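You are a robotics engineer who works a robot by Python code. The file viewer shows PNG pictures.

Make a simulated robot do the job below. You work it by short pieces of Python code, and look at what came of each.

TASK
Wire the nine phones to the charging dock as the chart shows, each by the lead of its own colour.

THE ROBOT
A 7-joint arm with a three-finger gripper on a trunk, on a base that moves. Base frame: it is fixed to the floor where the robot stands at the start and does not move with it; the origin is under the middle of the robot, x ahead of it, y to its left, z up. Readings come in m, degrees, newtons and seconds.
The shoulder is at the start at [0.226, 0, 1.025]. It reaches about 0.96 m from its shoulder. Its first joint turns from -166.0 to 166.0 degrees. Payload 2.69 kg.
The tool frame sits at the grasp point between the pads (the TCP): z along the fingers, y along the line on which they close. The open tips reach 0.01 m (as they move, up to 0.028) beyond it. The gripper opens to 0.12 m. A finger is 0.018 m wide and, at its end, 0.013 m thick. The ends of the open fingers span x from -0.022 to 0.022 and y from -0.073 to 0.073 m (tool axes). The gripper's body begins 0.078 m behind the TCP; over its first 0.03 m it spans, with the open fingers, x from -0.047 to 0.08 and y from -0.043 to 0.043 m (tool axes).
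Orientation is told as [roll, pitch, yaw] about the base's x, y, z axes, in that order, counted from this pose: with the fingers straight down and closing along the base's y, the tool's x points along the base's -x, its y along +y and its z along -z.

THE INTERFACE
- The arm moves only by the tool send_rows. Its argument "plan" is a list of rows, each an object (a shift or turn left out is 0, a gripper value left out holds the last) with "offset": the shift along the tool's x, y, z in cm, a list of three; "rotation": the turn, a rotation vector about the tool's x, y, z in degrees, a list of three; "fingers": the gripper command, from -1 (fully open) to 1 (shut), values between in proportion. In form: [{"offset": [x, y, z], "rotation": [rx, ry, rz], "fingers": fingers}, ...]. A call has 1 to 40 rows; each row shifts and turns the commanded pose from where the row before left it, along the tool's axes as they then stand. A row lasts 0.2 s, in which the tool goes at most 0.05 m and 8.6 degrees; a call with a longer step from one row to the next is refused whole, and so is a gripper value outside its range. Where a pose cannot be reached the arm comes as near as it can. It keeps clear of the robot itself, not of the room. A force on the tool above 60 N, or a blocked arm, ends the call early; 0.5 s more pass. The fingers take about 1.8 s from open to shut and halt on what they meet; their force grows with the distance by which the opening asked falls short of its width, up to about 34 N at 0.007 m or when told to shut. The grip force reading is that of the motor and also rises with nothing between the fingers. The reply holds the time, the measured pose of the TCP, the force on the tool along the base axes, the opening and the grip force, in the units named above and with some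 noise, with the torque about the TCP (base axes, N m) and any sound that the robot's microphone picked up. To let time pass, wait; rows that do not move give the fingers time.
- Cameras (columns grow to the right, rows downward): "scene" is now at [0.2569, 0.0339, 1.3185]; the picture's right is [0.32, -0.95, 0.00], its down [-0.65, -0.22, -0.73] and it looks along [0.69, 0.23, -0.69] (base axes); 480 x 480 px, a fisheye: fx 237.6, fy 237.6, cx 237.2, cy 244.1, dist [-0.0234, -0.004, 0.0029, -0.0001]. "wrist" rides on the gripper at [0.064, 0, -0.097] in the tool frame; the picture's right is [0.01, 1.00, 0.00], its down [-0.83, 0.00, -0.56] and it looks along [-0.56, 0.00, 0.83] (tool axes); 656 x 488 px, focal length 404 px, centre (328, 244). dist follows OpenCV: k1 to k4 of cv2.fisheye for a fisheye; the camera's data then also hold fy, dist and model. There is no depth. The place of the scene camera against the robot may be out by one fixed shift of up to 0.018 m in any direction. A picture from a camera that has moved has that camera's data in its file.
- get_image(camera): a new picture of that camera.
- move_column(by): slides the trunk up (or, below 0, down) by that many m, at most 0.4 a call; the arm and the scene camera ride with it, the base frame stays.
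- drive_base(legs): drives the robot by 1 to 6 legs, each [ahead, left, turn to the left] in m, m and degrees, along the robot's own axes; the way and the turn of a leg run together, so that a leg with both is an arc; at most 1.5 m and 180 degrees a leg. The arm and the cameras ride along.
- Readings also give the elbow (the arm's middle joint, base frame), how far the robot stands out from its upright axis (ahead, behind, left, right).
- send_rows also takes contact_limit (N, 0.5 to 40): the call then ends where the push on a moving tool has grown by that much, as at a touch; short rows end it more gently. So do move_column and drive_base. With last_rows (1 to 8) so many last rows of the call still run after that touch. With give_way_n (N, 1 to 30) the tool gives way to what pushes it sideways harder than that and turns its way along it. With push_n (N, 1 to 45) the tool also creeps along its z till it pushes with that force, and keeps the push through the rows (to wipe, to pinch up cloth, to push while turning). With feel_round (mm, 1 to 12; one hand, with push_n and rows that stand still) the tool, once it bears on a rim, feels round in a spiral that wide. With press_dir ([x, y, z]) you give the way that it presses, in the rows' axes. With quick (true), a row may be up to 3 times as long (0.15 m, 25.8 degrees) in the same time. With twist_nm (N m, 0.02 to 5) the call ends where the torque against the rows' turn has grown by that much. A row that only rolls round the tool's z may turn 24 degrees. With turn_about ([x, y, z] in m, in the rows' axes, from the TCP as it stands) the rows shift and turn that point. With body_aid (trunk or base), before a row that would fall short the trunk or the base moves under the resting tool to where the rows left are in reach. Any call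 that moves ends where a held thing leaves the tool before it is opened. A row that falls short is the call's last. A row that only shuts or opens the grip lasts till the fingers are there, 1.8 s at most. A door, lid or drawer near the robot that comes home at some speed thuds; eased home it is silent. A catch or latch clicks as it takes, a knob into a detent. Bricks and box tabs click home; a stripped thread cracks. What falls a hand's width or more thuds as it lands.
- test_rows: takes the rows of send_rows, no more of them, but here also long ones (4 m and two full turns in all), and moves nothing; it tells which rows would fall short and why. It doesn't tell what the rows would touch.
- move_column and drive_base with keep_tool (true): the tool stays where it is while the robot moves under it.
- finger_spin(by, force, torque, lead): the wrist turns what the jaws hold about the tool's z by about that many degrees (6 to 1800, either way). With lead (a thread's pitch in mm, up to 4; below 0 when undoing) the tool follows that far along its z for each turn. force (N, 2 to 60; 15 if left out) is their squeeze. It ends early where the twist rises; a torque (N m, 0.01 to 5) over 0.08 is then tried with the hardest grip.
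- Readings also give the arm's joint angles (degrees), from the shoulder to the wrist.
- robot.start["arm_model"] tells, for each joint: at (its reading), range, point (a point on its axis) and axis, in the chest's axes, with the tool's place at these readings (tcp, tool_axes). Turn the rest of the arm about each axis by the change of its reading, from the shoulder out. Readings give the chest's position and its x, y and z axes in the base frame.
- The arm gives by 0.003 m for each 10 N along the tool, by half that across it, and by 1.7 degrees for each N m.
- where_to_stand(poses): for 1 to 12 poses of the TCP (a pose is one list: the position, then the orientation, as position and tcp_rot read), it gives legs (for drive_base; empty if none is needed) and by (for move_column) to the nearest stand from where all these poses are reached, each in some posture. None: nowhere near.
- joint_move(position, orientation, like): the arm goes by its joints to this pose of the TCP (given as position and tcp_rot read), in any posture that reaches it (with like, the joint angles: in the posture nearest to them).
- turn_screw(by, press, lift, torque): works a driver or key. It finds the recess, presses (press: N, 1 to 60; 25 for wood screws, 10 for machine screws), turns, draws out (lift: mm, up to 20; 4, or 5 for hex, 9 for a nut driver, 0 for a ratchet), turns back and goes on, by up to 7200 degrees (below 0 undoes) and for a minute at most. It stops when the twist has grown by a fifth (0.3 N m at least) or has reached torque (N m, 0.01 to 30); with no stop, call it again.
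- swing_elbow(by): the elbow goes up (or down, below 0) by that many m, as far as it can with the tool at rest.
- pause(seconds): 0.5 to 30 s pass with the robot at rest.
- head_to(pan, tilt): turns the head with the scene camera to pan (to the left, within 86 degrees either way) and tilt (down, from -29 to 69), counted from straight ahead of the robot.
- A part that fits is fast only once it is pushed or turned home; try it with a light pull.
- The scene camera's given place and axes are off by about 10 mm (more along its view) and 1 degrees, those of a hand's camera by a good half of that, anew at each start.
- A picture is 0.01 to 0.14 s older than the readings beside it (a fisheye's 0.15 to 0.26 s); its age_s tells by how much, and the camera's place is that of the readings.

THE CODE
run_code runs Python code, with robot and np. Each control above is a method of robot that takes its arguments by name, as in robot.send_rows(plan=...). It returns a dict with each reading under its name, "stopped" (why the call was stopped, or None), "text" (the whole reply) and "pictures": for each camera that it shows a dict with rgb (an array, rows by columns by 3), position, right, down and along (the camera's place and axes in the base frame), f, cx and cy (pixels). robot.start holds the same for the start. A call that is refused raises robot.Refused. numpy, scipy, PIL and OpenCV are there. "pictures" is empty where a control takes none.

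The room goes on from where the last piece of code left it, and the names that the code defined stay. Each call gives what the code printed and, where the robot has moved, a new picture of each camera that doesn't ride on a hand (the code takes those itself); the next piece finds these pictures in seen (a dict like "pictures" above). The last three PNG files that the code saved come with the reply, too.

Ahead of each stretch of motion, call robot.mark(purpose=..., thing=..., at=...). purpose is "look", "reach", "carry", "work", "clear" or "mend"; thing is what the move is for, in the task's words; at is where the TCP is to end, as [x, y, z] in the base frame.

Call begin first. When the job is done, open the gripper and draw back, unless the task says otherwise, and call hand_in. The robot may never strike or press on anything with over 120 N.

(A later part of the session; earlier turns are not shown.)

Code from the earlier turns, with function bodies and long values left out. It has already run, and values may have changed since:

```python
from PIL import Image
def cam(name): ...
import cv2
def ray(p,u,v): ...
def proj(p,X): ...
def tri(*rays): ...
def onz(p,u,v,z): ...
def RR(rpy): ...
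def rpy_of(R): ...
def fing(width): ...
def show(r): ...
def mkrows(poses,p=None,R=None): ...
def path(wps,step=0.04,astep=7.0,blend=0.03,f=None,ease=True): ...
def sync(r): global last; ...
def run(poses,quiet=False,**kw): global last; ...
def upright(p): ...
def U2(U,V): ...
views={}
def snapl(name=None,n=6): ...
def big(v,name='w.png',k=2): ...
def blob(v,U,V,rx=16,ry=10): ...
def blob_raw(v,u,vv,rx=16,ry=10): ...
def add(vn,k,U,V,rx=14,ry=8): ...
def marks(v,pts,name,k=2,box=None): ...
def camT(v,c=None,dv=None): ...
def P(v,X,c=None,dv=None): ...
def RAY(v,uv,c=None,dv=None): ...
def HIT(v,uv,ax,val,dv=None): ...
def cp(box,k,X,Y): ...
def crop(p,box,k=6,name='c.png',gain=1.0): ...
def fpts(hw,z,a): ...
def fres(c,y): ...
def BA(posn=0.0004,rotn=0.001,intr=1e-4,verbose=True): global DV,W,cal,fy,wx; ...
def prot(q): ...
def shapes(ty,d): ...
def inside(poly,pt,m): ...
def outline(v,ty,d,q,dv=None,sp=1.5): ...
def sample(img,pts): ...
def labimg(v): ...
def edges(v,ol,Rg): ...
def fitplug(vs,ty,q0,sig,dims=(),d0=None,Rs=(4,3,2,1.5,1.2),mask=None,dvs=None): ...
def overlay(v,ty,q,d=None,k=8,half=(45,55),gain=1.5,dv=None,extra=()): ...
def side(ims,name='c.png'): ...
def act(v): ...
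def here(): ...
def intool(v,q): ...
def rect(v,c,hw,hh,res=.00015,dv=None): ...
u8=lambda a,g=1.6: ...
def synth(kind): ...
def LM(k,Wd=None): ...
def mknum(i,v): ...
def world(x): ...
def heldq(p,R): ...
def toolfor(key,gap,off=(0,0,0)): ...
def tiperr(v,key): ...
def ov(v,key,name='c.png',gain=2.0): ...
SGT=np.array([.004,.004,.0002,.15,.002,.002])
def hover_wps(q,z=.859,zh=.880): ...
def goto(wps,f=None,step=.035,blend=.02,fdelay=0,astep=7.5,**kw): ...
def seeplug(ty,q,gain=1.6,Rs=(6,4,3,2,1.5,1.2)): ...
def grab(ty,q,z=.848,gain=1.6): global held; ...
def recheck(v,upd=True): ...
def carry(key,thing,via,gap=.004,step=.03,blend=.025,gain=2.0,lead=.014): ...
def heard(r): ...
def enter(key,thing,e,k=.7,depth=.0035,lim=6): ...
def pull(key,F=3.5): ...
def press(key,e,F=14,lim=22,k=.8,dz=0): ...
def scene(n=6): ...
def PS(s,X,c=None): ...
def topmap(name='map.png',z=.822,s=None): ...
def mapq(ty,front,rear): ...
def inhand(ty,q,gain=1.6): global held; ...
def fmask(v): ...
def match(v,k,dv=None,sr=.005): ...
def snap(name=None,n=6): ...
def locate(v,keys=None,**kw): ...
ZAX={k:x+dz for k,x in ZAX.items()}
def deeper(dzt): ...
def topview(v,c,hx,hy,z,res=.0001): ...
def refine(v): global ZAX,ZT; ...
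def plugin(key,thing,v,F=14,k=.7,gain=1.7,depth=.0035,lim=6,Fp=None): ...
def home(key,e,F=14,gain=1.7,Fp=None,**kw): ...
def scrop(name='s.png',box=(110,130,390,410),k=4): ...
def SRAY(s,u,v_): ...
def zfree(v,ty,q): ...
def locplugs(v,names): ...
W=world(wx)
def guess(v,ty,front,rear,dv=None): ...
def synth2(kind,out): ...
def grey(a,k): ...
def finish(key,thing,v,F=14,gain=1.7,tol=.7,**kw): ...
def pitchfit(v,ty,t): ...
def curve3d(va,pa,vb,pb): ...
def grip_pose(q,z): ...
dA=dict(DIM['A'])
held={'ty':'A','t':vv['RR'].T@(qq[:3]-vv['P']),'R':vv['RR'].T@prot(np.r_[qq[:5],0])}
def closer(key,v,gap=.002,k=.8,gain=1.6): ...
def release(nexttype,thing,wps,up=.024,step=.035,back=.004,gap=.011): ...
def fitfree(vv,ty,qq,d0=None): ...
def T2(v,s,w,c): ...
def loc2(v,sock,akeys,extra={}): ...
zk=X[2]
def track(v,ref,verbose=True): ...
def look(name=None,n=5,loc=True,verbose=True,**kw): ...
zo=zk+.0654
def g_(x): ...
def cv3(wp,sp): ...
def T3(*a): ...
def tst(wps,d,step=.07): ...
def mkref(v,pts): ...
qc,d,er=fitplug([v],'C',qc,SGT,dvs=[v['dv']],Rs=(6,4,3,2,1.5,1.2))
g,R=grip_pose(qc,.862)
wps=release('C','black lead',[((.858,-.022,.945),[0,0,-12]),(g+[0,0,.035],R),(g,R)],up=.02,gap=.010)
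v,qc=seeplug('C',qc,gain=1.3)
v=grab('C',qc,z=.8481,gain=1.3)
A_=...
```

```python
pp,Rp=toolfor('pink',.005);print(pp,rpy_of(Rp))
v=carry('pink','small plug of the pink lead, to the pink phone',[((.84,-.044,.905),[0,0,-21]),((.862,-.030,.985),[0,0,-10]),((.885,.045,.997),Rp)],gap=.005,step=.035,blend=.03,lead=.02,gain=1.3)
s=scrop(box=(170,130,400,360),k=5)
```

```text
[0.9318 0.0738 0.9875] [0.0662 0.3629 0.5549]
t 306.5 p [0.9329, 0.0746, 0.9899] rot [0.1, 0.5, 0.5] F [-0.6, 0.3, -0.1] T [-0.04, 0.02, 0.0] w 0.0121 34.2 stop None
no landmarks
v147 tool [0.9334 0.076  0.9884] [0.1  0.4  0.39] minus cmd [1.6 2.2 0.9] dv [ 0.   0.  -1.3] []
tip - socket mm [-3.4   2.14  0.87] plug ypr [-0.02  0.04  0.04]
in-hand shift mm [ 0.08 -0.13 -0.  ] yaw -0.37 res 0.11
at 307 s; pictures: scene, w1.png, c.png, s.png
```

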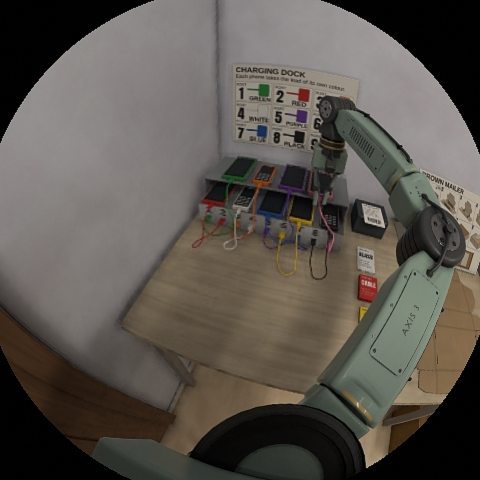

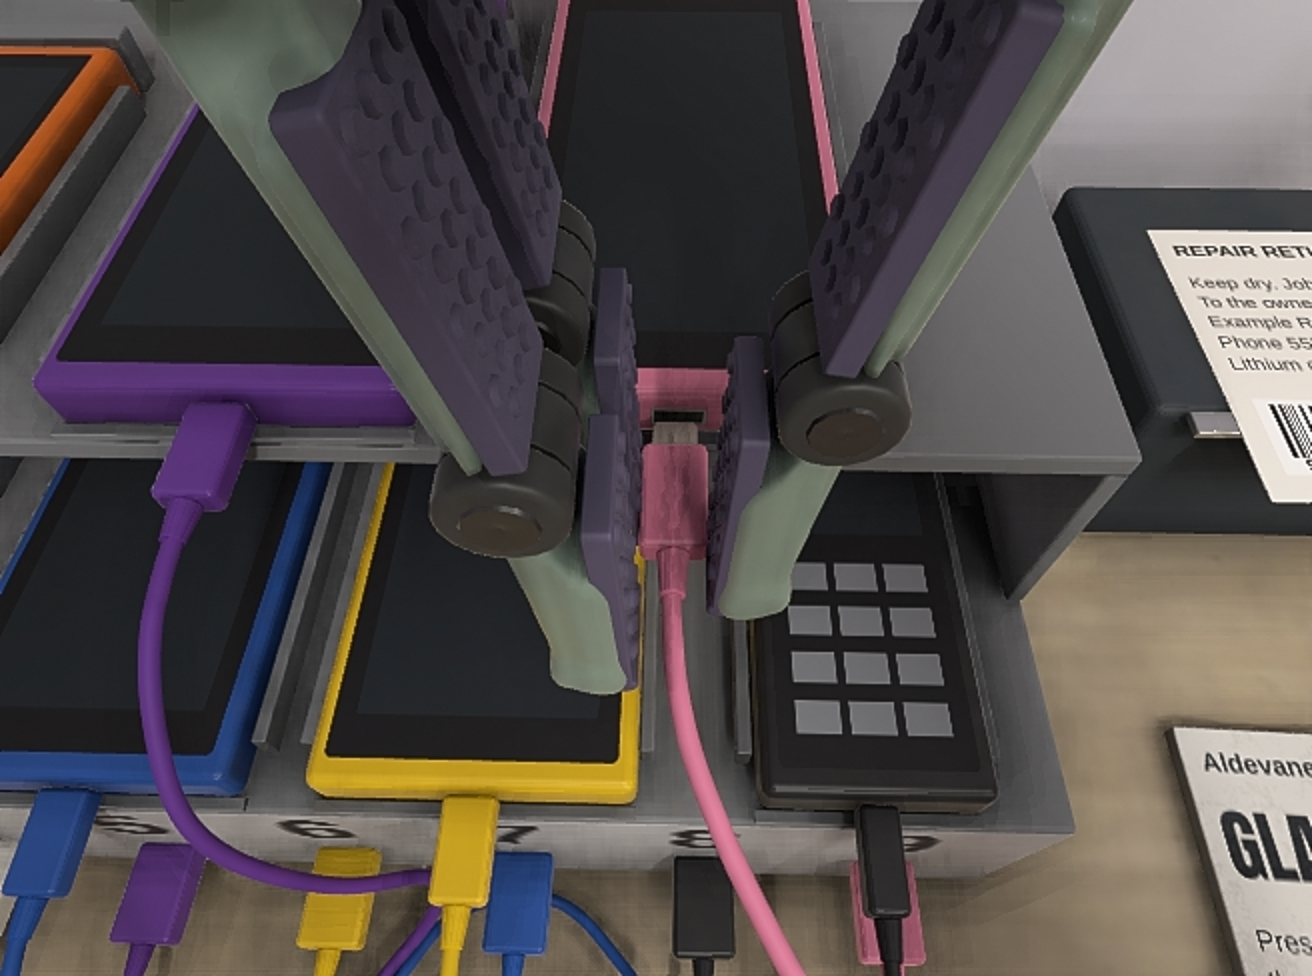

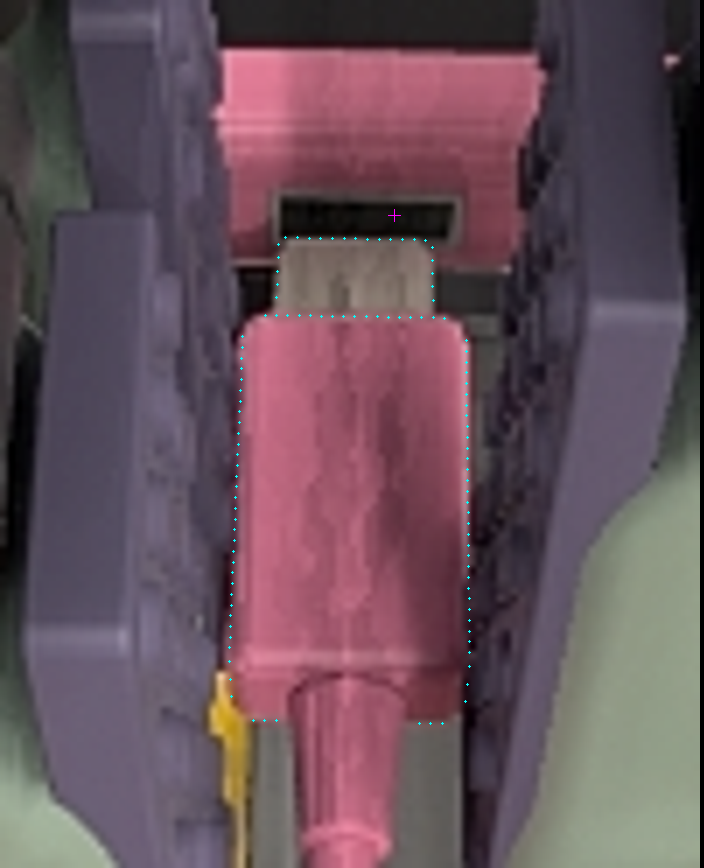

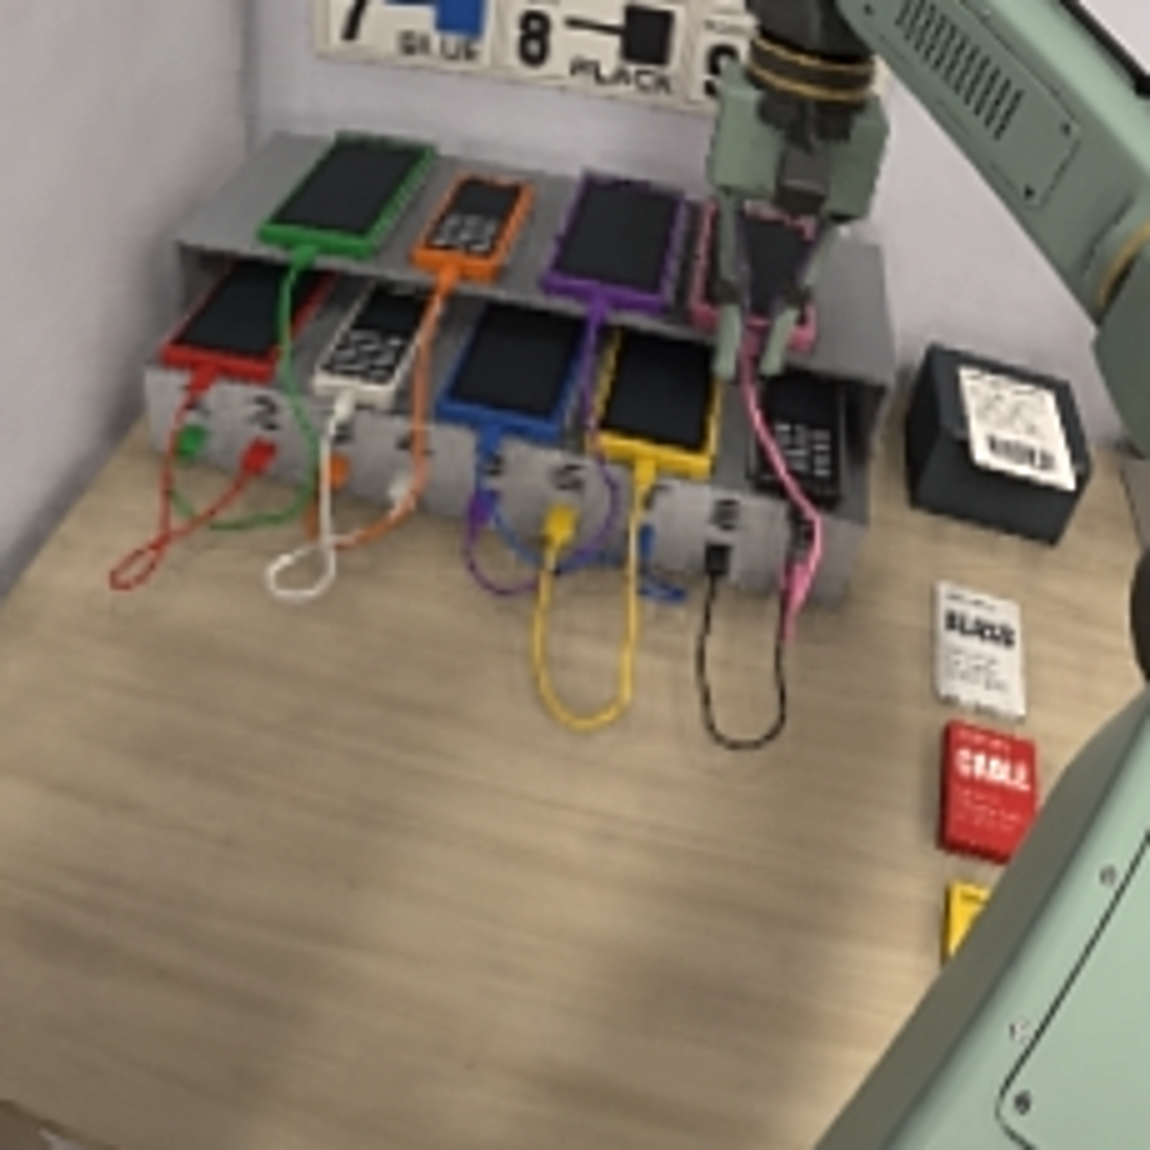

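```python
ug=P(v,W['pink'],dv=v['dv'])-np.array([367-394.3,219.3-215.3])/7
held['t'][1]-=.00005
loc2(v,{'pink':ug},['5','6','7','8']);tiperr(v,'pink');ov(v,'pink',gain=1.3)
REF=mkref(v,[(843,693,zk),(895,693,zk),(838,644,zk),(888,644,zk),(880,598,zk),(950,733,zk),(326,756,zk-.001),(617,759,zk-.001),(57,360,zo-.001),(192,405,.9645),(245,406,.9645),(155,487,.9645),(1138,457,.9555),(1073,831,.889),(413,432,.957),
  (1175,729,.826),(1215,765,.826),(1250,845,.826),(550,856,.8504),(676,860,.8504),(145,846,.8504),(208,753,zk-.001),(650,367,zo-.001)][:-1])
```

```text
5 [ 0.76  2.24 -0.01] 0.3
  6 [ 0.63  1.95 -0.01] 0.17
  7 [ 0.64  2.21 -0.01] 0.18
  8 [ 0.61  1.59 -0.01] 0.23
dv [-0.44 -1.48 -0.38 -0.92  0.2   0.43] res [[0.1, 0.1], [-0.5, -0.3], [-0.1, -0.1], [-0.8, -0.2], [0.0, -0.2]]
tool [0.933  0.0745 0.9894]
tip - socket mm [-3.86  0.54  1.79] plug ypr [ 0.    0.05 -0.02]
at 307 s; pictures: c.png
```

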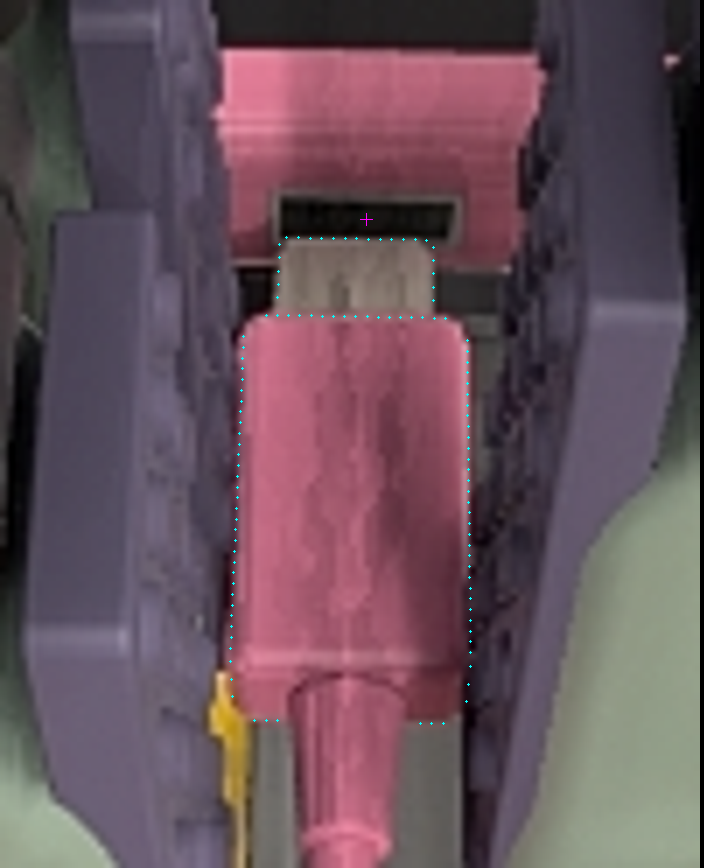

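```python
v=closer('pink',v,gap=.0022,k=.9,gain=1.3)
```

```text
tip - socket mm [-3.86  0.54  1.79] plug ypr [ 0.    0.05 -0.02]
t 307.0 p [0.9345, 0.0748, 0.9879] rot [0.1, 0.5, 0.4] F [0.4, 0.2, 0.1] T [0.02, 0.02, 0.01] w 0.0121 33.4 stop None
track dv [-1.04  0.52  0.33 -0.46 -0.23 -0.66] n 22 res [0.1 0.1 0.  0.1 0.1 0.1 0.1 0.1 0.2 0.3 0.2 0.3 0.2 0.1 3.  0.  0.  0.1 0.1 0.2 0.2 0.1]
v148 tool [0.9342 0.0739 0.9884] [0.02 0.34 0.37] minus cmd [-0.4 -0.1  0.6] dv [-1.   0.5  0.3] ['track', 't2']
tip - socket mm [-2.59 -0.1   0.83] plug ypr [-0.04 -0.03 -0.05]
at 307 s; pictures: scene, c.png
```

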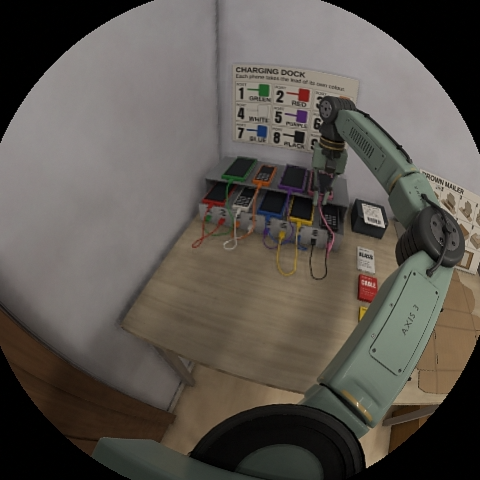

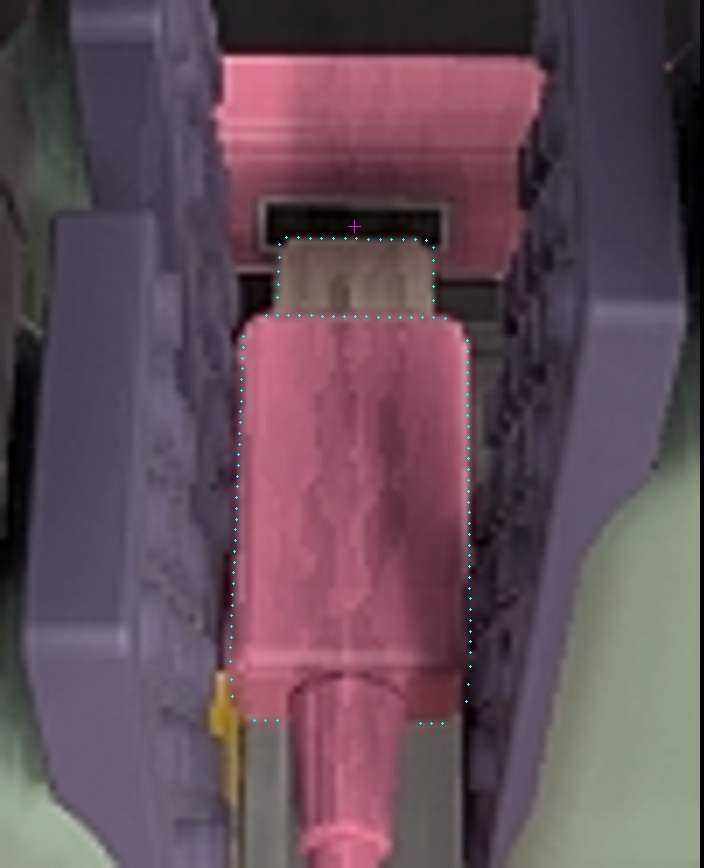

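```python
REF['X']=np.delete(REF['X'],[14],0)
v,e=plugin('pink','small plug of the pink lead, into the pink phone',v,F=13,k=.85,depth=.004,gain=1.3,Fp=4.0);big(v,'w1.png')
```

```text
tip - socket mm [-2.59 -0.1   0.83] plug ypr [-0.04 -0.03 -0.05]
t 308.2 p [0.9385, 0.0753, 0.9862] rot [0.0, 0.6, 0.4] F [-5.5, -1.0, 1.0] T [-0.02, 0.12, -0.02] w 0.0121 33.7 stop None
[]
track dv [-0.27 -1.06 -1.05 -0.18 -1.02 -1.42] n 21 res [0.  0.1 0.1 0.1 0.  0.1 0.1 0.1 0.1 0.1 0.1 0.1 0.1 0.3 0.1 0.1 0.2 0.1 0.2 0.3 0.1]
v149 tool [0.9383 0.0745 0.987 ] [-0.01  0.57  0.39] minus cmd [-2.5  0.5 -0.6] dv [-0.3 -1.1 -1. ] ['track', 't2']
tip - socket mm [ 1.36  0.48 -0.63] plug ypr [-0.03  0.21 -0.08]
at 308 s; pictures: scene, c.png, w1.png
```

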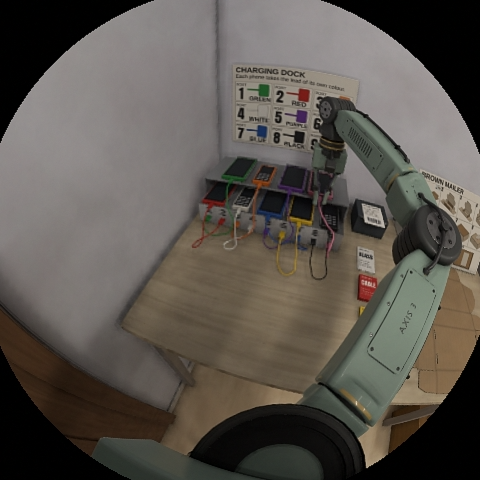

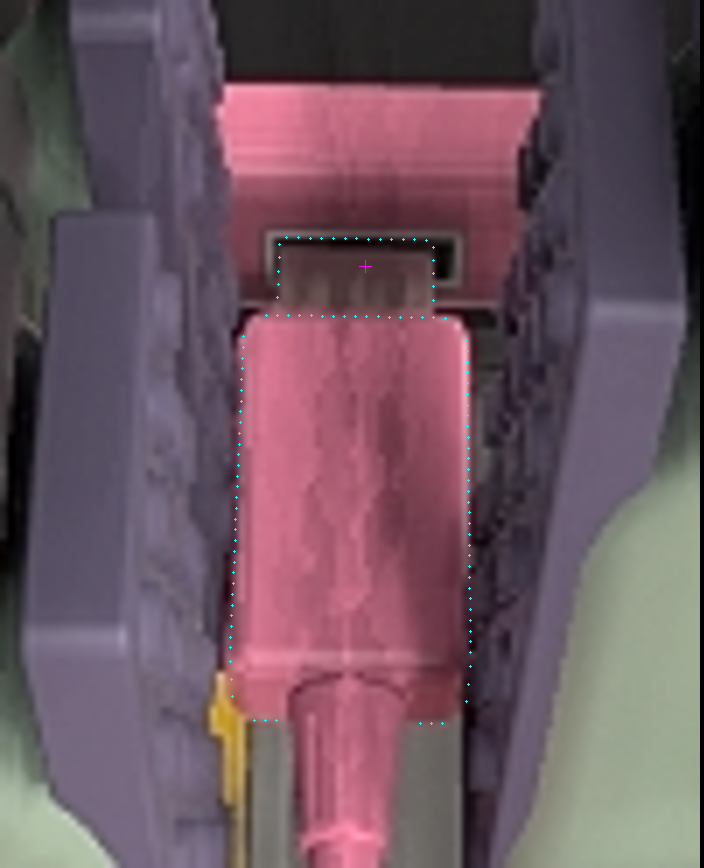

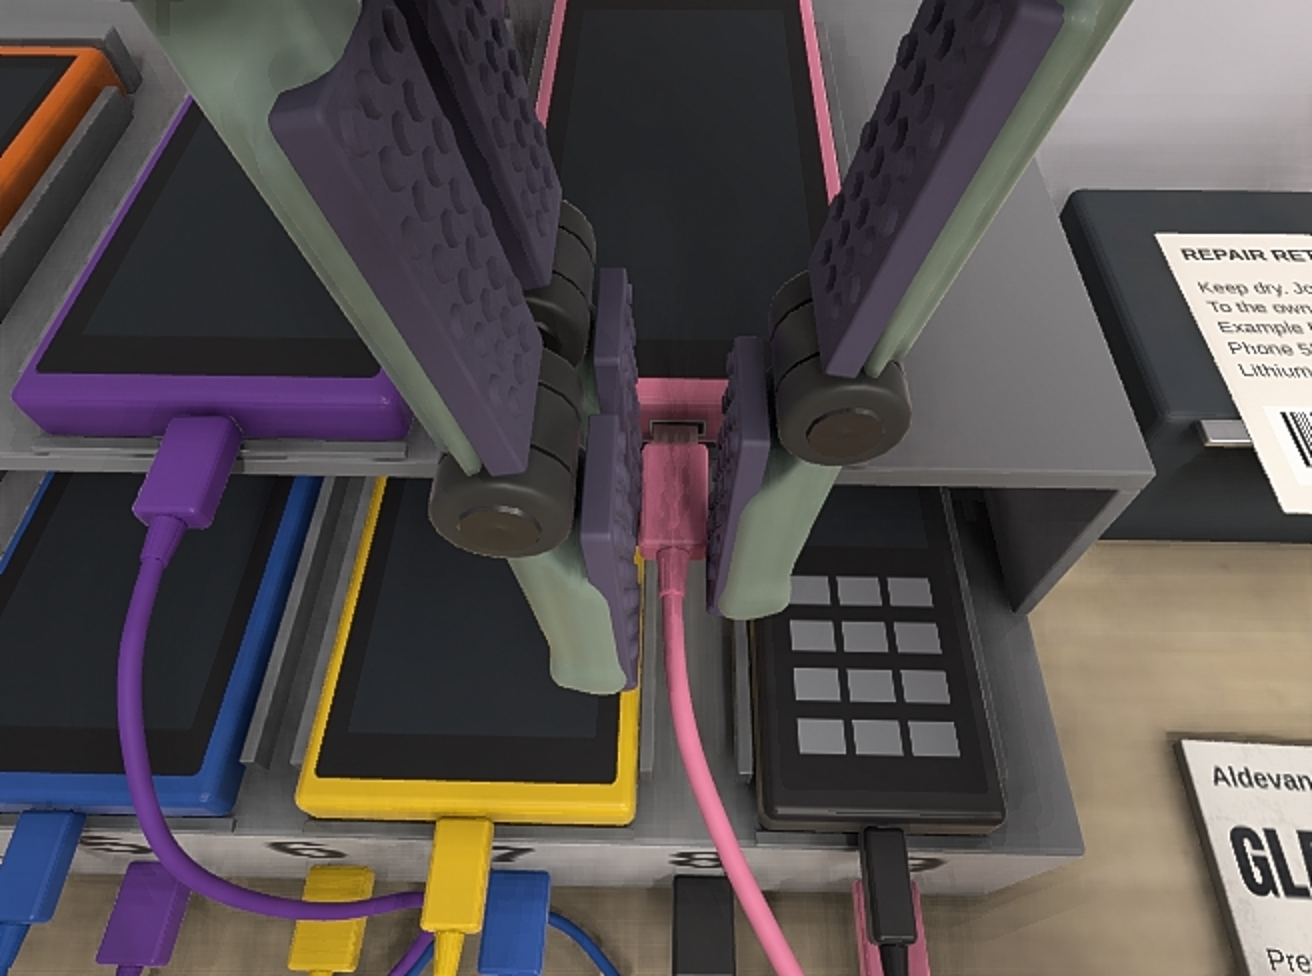

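```python
v,e=home('pink',e,F=13,Fp=4.0,gain=1.3,dz=.0003);big(v,'w1.png')
```

```text
t 309.2 p [0.9443, 0.0747, 0.9869] rot [0.0, 1.4, 0.5] F [-14.0, 0.1, -1.1] T [0.0, 0.38, 0.04] w 0.0121 33.6 stop None
['heard: snap'] None
track dv [ 0.78 -1.13 -0.43 -0.01  0.44 -1.34] n 21 res [0.1 0.1 0.1 0.2 0.1 0.2 0.1 0.2 0.1 0.3 0.5 0.1 0.8 0.3 0.3 0.1 0.2 0.2 0.6 7.9 0.2]
v150 tool [0.9443 0.0741 0.9875] [0.04 1.35 0.51] minus cmd [-2.   0.   0.2] dv [ 0.8 -1.1 -0.4] ['track', 't2']
tip - socket mm [ 7.02  0.23 -0.58] plug ypr [ 0.1   0.99 -0.03]
t 310.1 p [0.9418, 0.074, 0.9869] rot [-0.1, -0.1, 0.5] F [4.9, 0.0, 2.3] T [0.01, -0.14, 0.03] w 0.0121 34.4 stop None
[] [3.14, 0.24, 1.84]
track dv [ 1.18  0.1   0.84 -0.57  0.28 -2.55] n 21 res [0.1 0.1 0.  0.2 0.1 0.2 0.1 0.1 0.1 0.1 0.4 0.2 0.3 0.5 0.1 0.1 0.2 0.2 0.3 0.3 0.1]
v151 tool [0.9425 0.074  0.9868] [ 0.03 -0.07  0.41] minus cmd [ 5.4 -0.1 -0.7] dv [1.2 0.1 0.8] ['track', 't2']
tip - socket mm [ 5.89  0.07 -0.5 ] plug ypr [-0.01 -0.43 -0.03]
HOME
at 310 s; pictures: scene, c.png, w1.png
```

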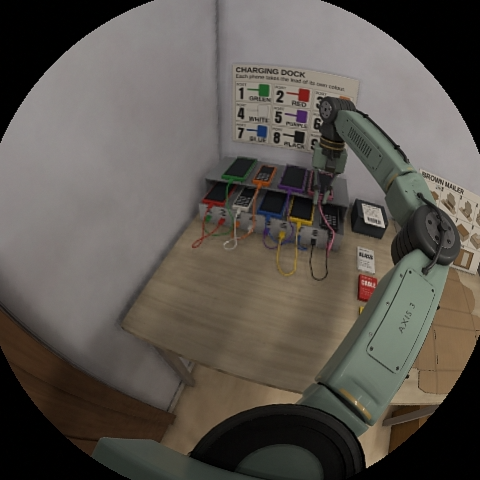

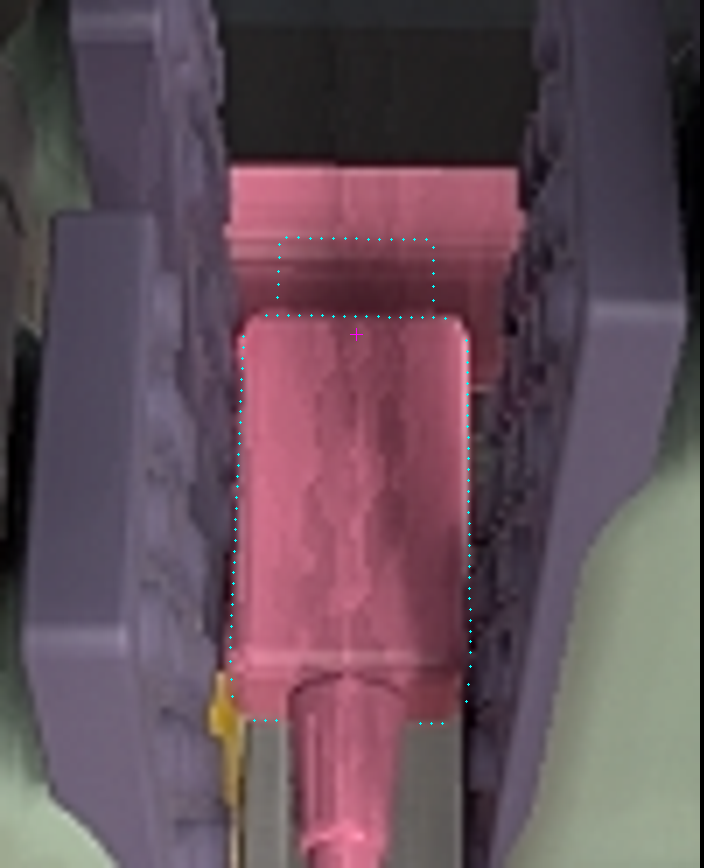

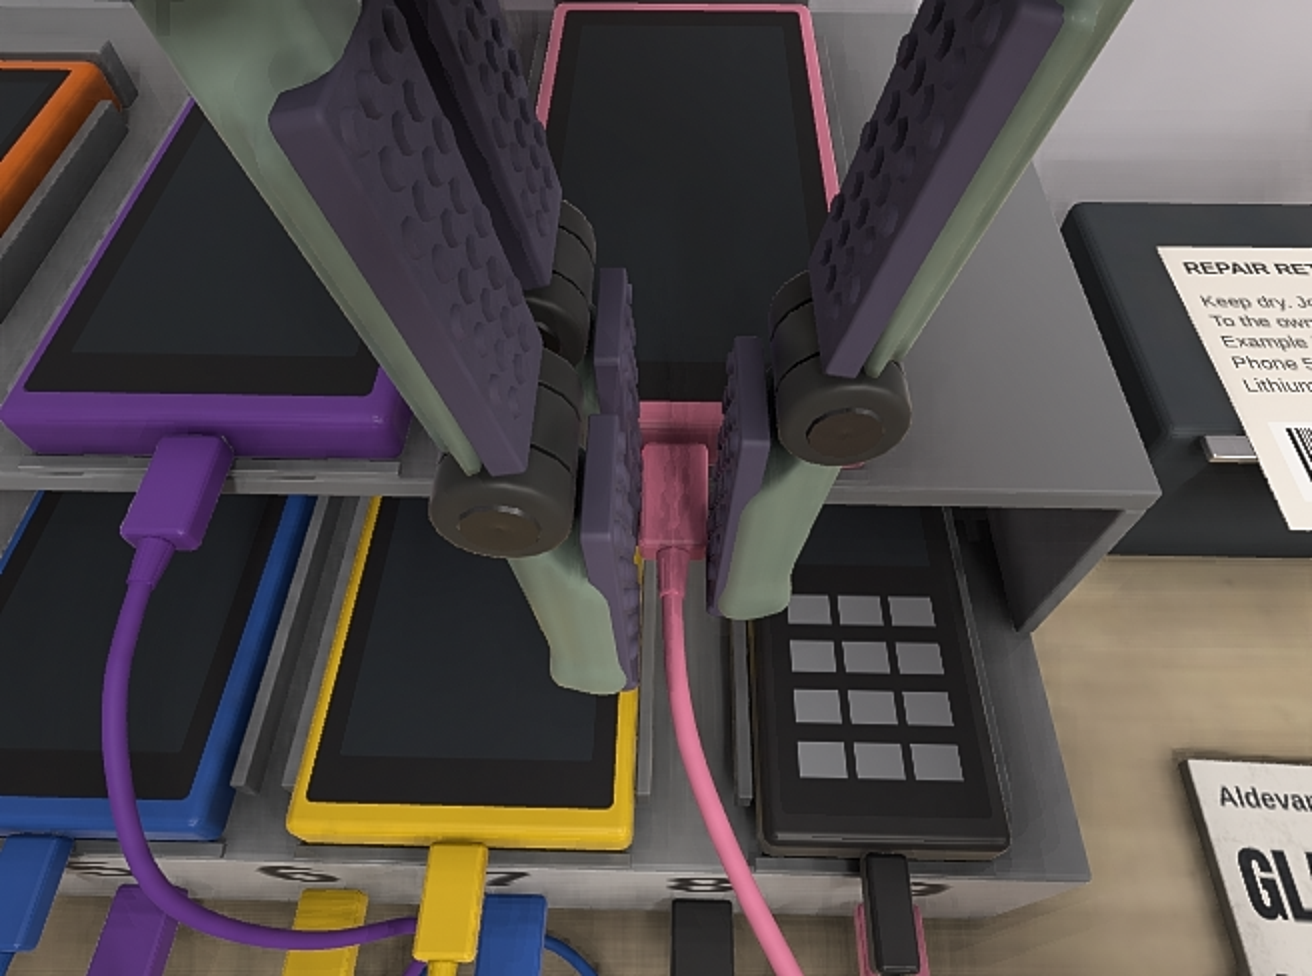

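```python
REF=None
wps=release('C','pink lead',[((.90,.10,1.05),[0,0,0]),((.79,.21,1.11),[0,-3,0])])
robot.mark(purpose='clear',thing='the wired dock and phones',at=[.79,.21,1.11])
r=goto(wps,f=-1.0,fdelay=3,blend=.03,step=.035)
r=robot.pause(seconds=1.0);print(r['text'])
v=look(n=10);big(v,'w1.png');s=scrop(box=(180,140,380,310),k=6)
```

```text
t 313.4 p [0.7883, 0.2092, 1.1086] rot [-0.3, -2.7, 0.0] F [-0.4, -0.5, 0.0] T [0.04, 0.03, 0.01] w 0.1196 0.1 stop None
clock: 314.4
position: [0.7884, 0.2094, 1.1086]
tcp_rot: [-0.2, -2.7, 0.0]
ft_force: [-1.1, -0.2, 0.3]
mean force: [-0.13, 0.01, 0.14]
wrist_torque: [-0.04, -0.02, 0.0]
grip_width: 0.1196
grasp_force: 0.0
joint angles: [34.0, 116.7, -67.8, 87.2, 115.0, -110.1, 62.9]
elbow: [0.6036, -0.0689, 1.2012]
trunk travel left (down, up): [-0.603, 0.01]
robot x, y, heading: [0.1031, 0.0772, -0.1]
stands out: [0.733, 0.306, 0.306, 0.306]
chest position: [0.225, 0.0787, 1.0253]
chest axes: [[1.0, 0.0001, 0.0], [-0.0001, 1.0, 0.0], [0.0, 0.0, 1.0]]
head pan, tilt: [18.6, 43.5]
v152 tool [0.7877 0.2102 1.109 ] [-0.23 -2.69  0.01] minus cmd [-2.3  0.2 -1. ] dv [-1.1 -0.5 -0.2] ['n6', 'n8']
at 314 s; pictures: scene, w1.png, s.png
```

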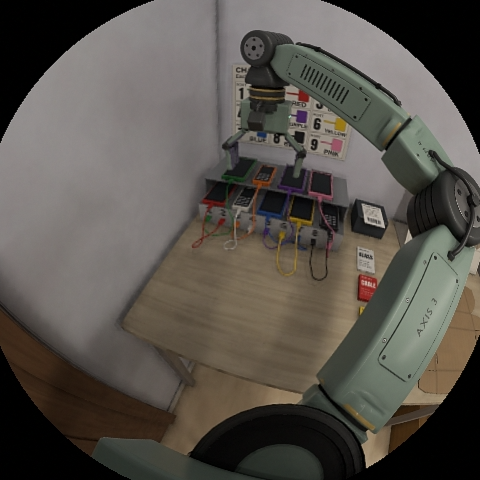

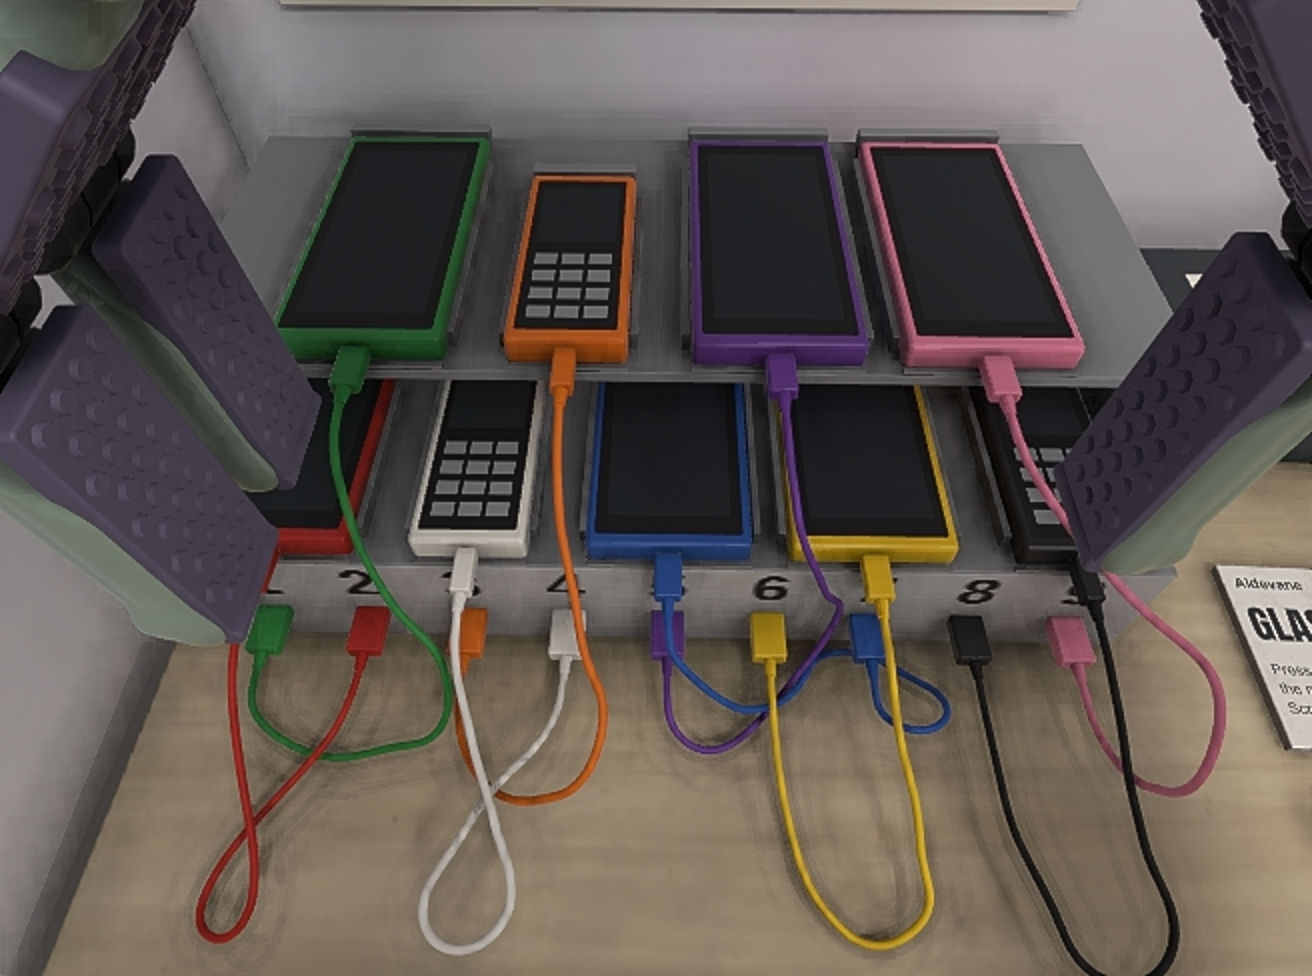

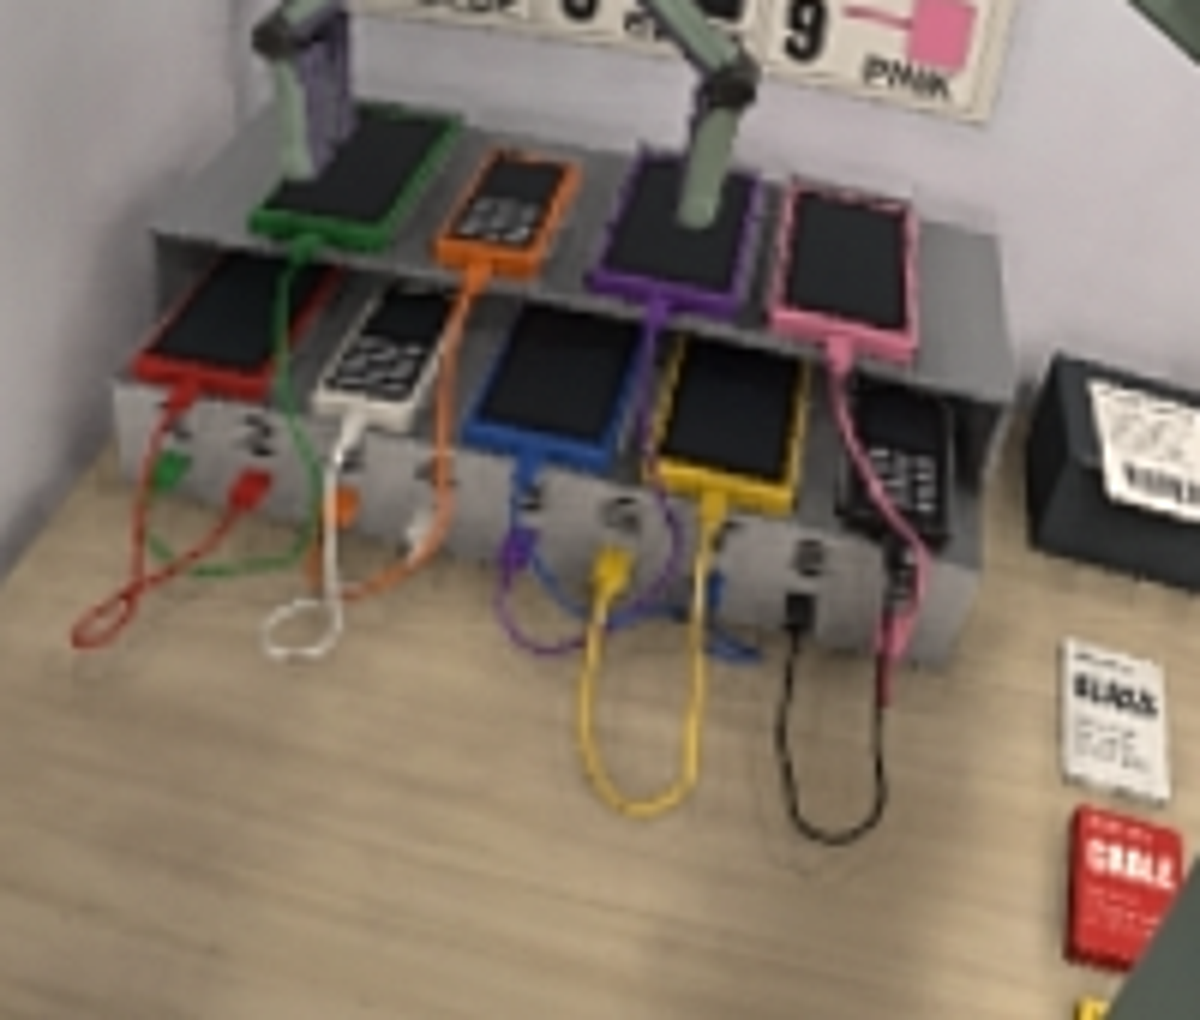

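```python
for k in '123456789':
    q0=np.r_[W[k],wx[4],0,0]
    qq,d,er=fitplug([v],'A',q0,[.003,.003,.00005,.01,.0005,.0005],d0=dA,dvs=[v['dv']],Rs=(3,2,1.5,1.2),mask=lambda o:o[0]==0);print(k,((qq-q0)[:2]*1000).round(1),round(er,2),end=' | ')
print()
for k,ty in [('green','C'),('orange','B'),('purple','C'),('pink','C'),('white','B'),('blue','C'),('yellow','C')]:
    q0=np.r_[W[k],wx[4],0,0]
    qq,d,er=fitplug([v],ty,q0,[.003,.003,.00005,.01,.0005,.0005],dvs=[v['dv']],Rs=(3,2,1.5,1.2),mask=lambda o:o[0]==0);print(k,((qq-q0)[:2]*1000).round(1),round(er,2),end=' | ')
U=u8(upright(v).astype(float),1.5)
top=cv2.resize(U[155:215,130:560],None,fx=4,fy=4,interpolation=cv2.INTER_CUBIC);bot=cv2.resize(U[255:345,110:580],(1720,int(90*1720/470)),interpolation=cv2.INTER_CUBIC)
Image.fromarray(np.vstack([top,bot])).save('cmp.png')
big(views['v132'],'w2.png',k=1)
```

```text
1 [0.1 0.6] 0.14 | 2 [0.2 0.4] 0.28 | 3 [-0.3  0.6] 0.25 | 4 [-0.2  0.3] 0.16 | 5 [0.2 0.3] 0.11 | 6 [-0.1 -0. ] 0.09 | 7 [ 0.1 -1.1] 0.42 | 8 [-0.1 -0.2] 0.29 | 9 [ 0.1 -0.2] 0.07 | 
green [-0.1 -0.2] 0.18 | orange [-0.7  0.3] 0.1 | purple [3.4 0. ] 0.25 | pink [-0.8  0.2] 0.09 | white [-0.6 -0.5] 0.22 | blue [2.6 0.5] 0.17 | yellow [-0.8 -0.2] 0.22 |
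at 314 s; pictures: cmp.png, w2.png
```

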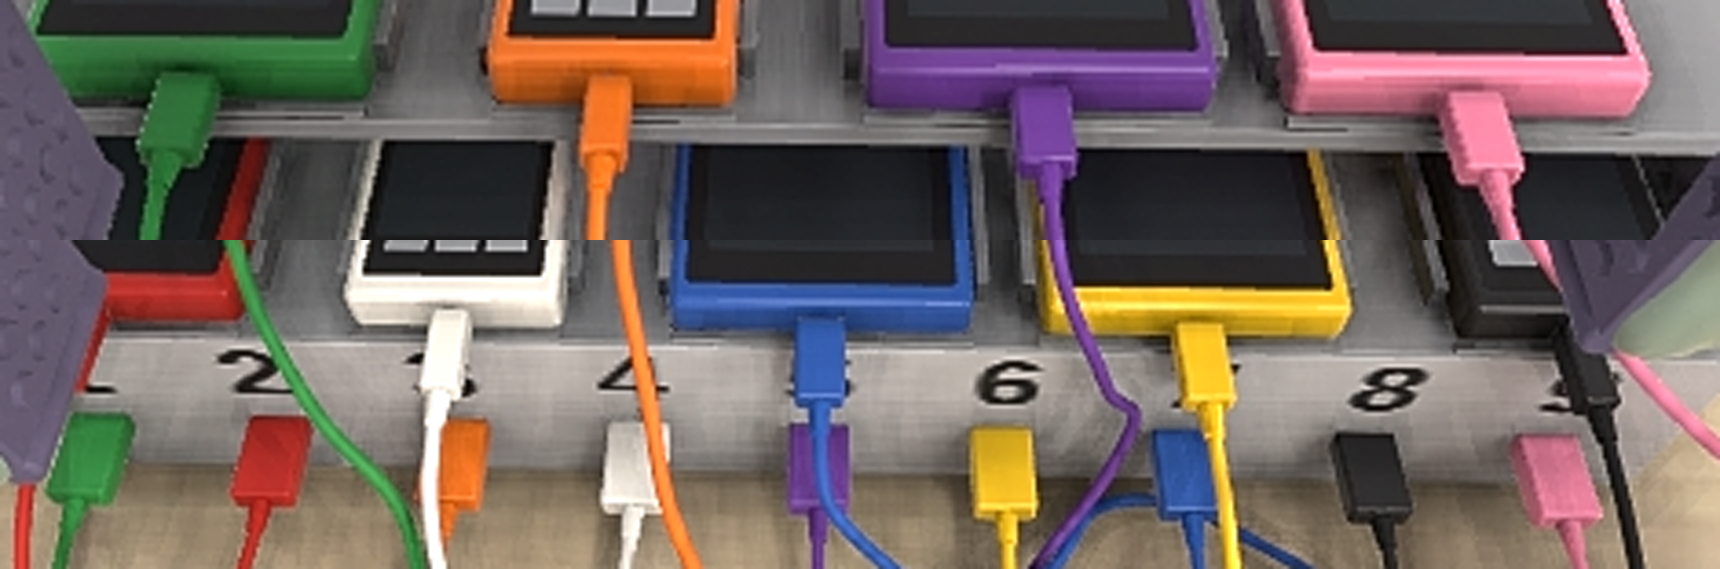

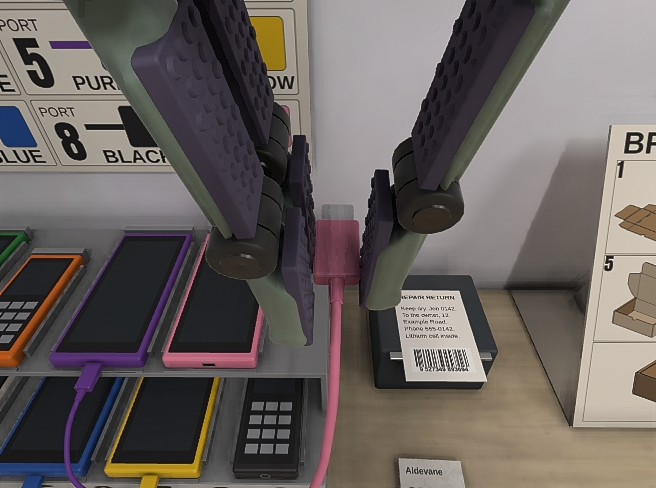

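Request:
hand_in()

```text
Handed in.
```

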